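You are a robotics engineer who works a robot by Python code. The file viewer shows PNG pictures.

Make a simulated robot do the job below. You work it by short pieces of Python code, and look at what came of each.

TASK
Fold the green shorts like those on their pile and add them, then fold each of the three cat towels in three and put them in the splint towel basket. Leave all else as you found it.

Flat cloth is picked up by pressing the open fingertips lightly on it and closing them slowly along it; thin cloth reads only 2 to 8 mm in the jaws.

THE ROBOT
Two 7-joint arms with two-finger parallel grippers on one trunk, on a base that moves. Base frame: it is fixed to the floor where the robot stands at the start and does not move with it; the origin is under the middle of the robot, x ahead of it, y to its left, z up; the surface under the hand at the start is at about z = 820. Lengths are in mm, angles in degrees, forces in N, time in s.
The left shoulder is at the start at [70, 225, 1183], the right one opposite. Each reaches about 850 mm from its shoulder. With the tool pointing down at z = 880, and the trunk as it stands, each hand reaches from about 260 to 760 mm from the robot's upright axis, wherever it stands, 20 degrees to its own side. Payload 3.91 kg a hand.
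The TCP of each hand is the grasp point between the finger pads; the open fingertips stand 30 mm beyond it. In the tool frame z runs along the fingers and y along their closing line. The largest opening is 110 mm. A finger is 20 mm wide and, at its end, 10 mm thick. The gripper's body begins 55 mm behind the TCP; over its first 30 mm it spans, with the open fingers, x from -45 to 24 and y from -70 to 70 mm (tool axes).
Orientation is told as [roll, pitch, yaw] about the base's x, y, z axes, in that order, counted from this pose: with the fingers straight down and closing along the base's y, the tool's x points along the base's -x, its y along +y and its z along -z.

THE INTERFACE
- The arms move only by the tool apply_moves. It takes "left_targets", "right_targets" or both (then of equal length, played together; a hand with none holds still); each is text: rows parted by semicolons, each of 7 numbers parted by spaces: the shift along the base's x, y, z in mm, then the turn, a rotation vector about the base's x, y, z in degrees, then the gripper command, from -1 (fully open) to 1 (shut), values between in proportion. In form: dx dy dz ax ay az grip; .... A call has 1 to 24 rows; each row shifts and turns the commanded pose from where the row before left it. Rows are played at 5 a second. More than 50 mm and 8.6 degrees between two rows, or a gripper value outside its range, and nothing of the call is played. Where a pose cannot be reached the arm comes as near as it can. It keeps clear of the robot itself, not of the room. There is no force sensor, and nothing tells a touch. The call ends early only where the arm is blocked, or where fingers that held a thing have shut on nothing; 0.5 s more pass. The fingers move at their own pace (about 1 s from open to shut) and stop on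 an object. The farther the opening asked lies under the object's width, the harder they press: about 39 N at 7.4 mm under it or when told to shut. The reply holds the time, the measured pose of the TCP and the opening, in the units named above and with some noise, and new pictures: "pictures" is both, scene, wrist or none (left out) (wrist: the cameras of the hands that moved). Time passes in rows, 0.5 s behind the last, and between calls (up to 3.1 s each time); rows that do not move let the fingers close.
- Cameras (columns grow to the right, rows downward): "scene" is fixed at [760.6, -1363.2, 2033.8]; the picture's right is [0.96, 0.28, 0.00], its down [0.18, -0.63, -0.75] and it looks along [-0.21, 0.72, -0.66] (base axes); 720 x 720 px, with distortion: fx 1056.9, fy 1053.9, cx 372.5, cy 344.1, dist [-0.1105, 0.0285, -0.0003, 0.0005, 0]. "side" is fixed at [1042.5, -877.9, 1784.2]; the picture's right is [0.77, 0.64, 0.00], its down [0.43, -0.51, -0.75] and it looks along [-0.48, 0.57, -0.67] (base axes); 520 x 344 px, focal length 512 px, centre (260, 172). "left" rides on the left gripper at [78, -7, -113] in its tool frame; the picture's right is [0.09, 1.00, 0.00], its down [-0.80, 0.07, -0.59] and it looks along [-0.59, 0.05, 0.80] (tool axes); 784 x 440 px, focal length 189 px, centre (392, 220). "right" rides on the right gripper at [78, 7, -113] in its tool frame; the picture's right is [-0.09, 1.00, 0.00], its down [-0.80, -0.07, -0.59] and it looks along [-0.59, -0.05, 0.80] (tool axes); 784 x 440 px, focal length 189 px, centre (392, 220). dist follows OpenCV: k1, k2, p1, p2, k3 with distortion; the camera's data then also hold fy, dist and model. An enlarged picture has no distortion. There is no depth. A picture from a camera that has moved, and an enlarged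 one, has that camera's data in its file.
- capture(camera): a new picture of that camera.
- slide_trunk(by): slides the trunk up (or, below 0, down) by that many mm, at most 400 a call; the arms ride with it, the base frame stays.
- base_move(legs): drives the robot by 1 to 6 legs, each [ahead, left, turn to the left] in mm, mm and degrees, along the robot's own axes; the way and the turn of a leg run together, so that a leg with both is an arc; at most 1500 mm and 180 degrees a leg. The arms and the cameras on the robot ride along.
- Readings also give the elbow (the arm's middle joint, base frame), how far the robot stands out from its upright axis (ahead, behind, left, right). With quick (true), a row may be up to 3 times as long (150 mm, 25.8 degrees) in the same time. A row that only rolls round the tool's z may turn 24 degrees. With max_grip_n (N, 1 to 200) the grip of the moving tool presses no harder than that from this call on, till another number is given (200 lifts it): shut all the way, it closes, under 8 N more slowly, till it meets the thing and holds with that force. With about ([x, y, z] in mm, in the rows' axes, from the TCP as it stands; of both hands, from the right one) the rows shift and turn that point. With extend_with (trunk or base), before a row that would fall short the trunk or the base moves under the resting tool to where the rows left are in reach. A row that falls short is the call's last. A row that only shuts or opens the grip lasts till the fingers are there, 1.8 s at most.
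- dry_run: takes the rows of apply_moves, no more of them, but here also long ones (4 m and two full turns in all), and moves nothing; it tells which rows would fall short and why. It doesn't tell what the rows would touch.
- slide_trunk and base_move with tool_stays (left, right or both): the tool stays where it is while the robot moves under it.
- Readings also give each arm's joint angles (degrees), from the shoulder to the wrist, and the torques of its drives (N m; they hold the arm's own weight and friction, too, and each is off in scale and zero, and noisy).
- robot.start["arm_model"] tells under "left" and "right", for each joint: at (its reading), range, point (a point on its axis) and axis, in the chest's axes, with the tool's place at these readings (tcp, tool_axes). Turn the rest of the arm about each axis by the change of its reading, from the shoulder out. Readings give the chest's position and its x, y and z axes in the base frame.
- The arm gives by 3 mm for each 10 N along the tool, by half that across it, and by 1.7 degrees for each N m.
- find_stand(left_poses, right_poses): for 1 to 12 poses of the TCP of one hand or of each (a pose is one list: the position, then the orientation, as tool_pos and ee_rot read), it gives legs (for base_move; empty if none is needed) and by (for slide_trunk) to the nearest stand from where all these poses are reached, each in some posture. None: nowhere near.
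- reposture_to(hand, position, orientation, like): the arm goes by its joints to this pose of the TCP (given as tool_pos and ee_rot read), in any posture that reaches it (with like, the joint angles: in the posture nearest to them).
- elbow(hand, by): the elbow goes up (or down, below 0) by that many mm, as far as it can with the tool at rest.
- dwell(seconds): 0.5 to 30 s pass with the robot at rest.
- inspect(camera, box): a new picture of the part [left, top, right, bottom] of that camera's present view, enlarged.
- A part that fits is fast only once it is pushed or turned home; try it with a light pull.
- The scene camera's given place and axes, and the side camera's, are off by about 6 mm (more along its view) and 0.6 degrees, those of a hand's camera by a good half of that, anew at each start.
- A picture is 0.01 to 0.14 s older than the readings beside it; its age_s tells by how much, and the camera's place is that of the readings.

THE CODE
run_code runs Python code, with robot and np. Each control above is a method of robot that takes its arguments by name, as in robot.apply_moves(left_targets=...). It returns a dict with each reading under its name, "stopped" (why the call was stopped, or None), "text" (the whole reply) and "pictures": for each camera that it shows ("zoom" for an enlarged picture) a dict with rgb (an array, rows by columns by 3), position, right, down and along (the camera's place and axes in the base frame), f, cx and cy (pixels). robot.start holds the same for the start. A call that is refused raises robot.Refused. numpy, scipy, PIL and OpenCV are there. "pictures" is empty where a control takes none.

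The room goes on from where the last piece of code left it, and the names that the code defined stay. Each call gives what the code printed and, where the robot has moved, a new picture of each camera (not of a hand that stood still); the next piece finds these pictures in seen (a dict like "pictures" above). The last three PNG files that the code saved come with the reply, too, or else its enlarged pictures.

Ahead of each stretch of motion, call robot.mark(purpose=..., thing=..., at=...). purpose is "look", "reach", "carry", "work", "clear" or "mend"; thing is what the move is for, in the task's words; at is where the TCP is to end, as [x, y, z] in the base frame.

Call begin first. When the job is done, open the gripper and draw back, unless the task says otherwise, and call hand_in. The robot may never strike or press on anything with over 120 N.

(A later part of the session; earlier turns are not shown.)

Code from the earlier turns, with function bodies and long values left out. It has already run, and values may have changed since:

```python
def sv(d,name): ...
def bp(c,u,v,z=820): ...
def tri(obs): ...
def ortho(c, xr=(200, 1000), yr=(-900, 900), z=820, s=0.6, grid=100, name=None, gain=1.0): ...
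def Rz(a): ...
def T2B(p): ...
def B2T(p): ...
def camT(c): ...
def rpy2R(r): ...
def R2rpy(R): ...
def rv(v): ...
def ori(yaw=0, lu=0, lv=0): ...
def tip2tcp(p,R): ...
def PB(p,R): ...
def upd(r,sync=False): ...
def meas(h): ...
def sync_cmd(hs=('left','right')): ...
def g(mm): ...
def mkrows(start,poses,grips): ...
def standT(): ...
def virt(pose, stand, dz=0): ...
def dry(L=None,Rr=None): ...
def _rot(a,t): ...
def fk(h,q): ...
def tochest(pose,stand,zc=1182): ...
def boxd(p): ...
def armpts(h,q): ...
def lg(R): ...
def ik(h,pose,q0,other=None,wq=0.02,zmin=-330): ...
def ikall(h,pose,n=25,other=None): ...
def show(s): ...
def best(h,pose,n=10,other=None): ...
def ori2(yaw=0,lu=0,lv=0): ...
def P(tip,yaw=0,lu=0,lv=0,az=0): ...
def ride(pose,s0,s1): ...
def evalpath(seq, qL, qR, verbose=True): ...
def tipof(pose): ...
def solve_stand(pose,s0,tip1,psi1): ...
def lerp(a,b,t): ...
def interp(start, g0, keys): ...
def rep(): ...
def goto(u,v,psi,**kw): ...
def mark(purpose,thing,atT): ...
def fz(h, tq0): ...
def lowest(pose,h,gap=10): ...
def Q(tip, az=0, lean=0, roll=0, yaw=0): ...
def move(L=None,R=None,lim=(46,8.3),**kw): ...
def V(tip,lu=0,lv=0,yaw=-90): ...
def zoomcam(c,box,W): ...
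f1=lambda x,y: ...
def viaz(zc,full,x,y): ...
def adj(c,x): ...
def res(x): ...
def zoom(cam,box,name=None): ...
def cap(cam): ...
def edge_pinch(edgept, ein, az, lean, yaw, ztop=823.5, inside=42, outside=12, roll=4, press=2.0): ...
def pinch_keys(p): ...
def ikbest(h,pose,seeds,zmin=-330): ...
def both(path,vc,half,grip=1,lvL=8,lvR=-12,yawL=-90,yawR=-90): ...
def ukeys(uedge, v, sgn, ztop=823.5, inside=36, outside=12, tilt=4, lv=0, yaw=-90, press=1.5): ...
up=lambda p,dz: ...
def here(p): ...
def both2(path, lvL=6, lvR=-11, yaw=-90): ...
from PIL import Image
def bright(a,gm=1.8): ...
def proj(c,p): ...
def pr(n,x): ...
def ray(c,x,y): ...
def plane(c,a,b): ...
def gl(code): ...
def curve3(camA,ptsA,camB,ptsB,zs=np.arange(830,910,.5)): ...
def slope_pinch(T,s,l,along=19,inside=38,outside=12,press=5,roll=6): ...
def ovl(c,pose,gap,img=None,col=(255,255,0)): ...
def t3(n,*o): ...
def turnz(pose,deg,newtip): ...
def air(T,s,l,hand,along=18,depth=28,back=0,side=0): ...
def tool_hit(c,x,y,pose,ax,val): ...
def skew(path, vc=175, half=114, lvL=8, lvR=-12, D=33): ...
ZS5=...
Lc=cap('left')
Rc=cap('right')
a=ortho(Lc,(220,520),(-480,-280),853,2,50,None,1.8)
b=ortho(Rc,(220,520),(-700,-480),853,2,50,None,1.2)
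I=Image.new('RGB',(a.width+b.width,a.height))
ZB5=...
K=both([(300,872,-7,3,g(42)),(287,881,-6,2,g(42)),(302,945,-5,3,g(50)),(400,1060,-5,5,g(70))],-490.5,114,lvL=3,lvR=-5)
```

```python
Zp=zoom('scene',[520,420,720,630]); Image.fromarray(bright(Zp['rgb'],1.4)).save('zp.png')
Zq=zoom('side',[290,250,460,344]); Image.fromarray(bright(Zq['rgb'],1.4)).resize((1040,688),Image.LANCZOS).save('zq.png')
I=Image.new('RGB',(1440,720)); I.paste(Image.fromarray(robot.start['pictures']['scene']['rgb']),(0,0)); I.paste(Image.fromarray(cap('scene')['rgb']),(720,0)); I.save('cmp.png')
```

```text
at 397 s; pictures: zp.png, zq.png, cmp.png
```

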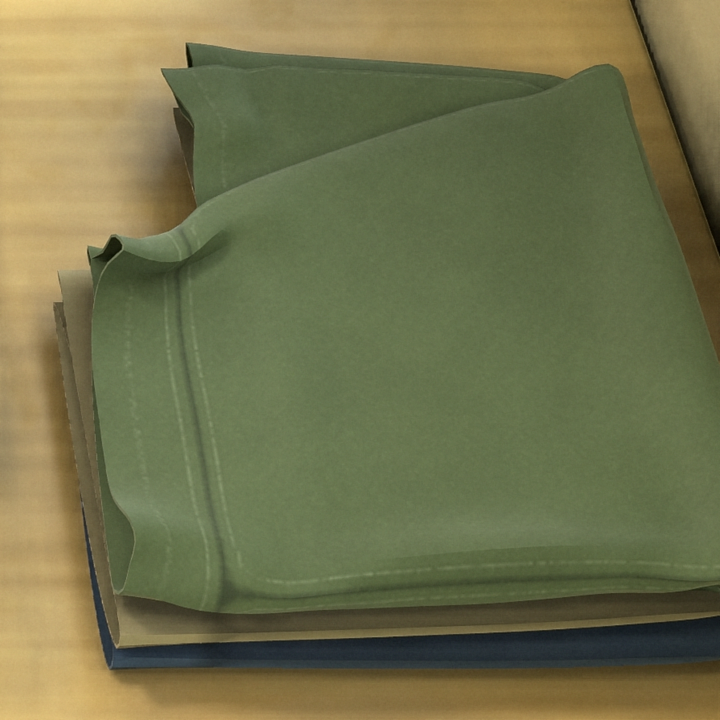

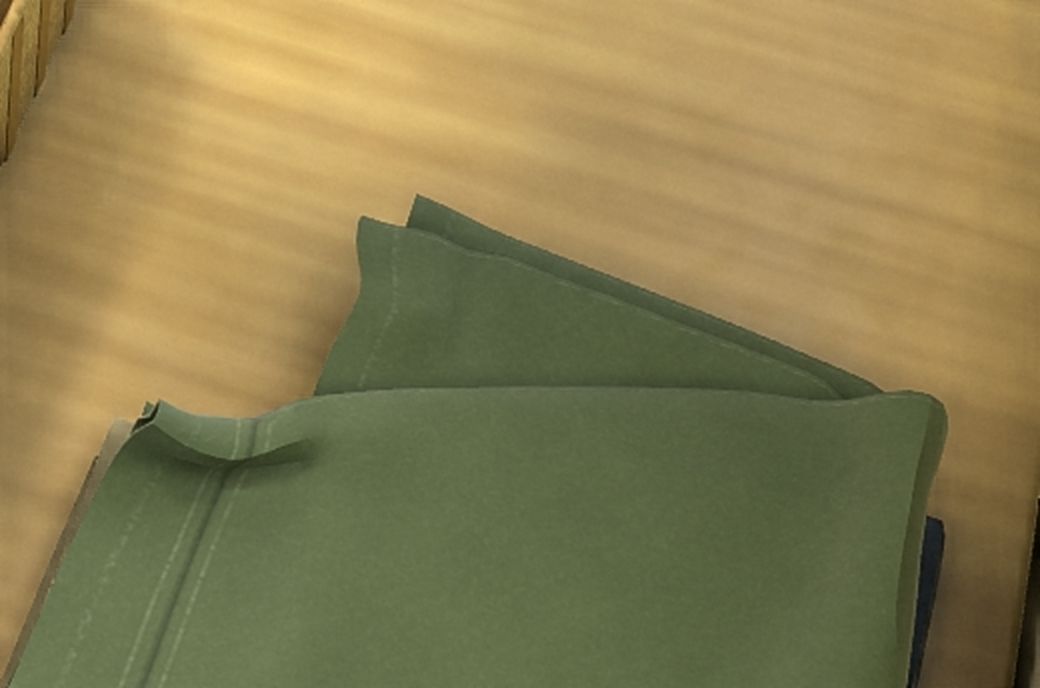

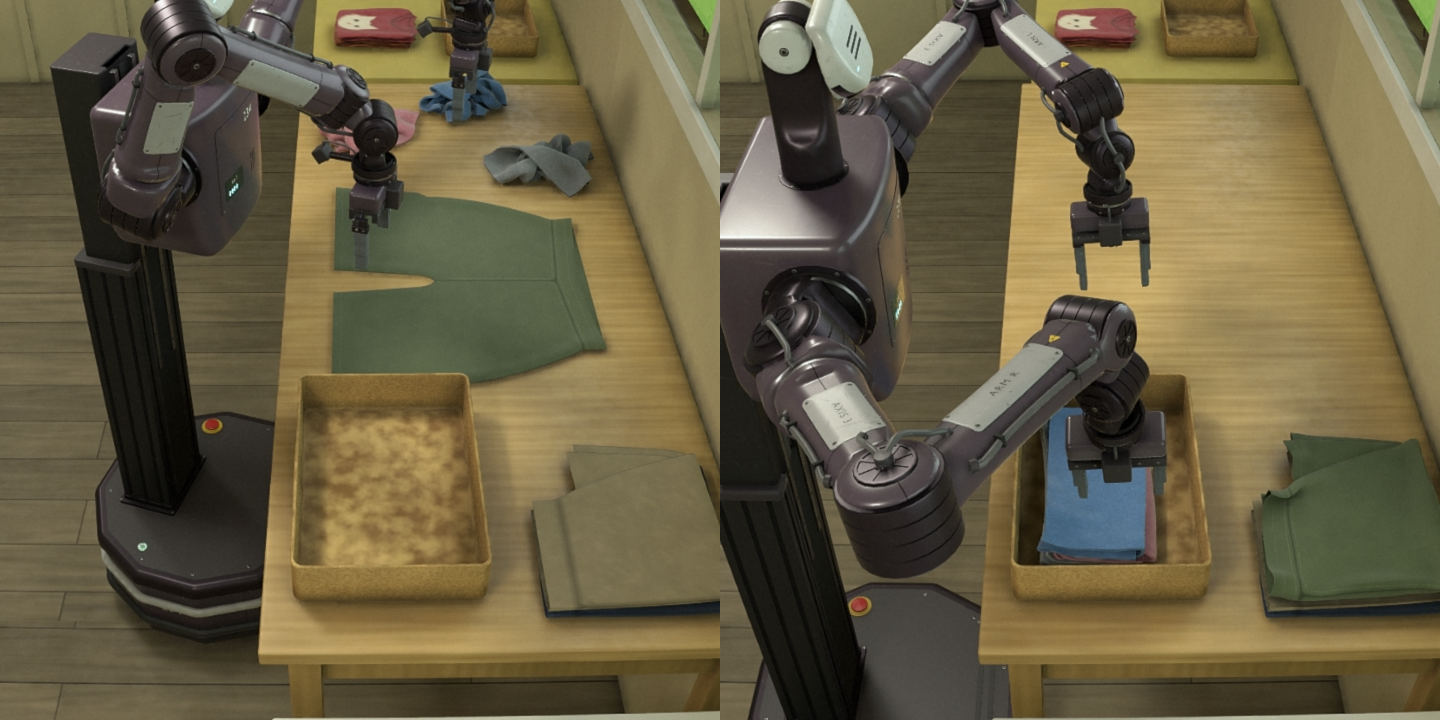

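Request:
hand_in()

```text
Handed in.
```

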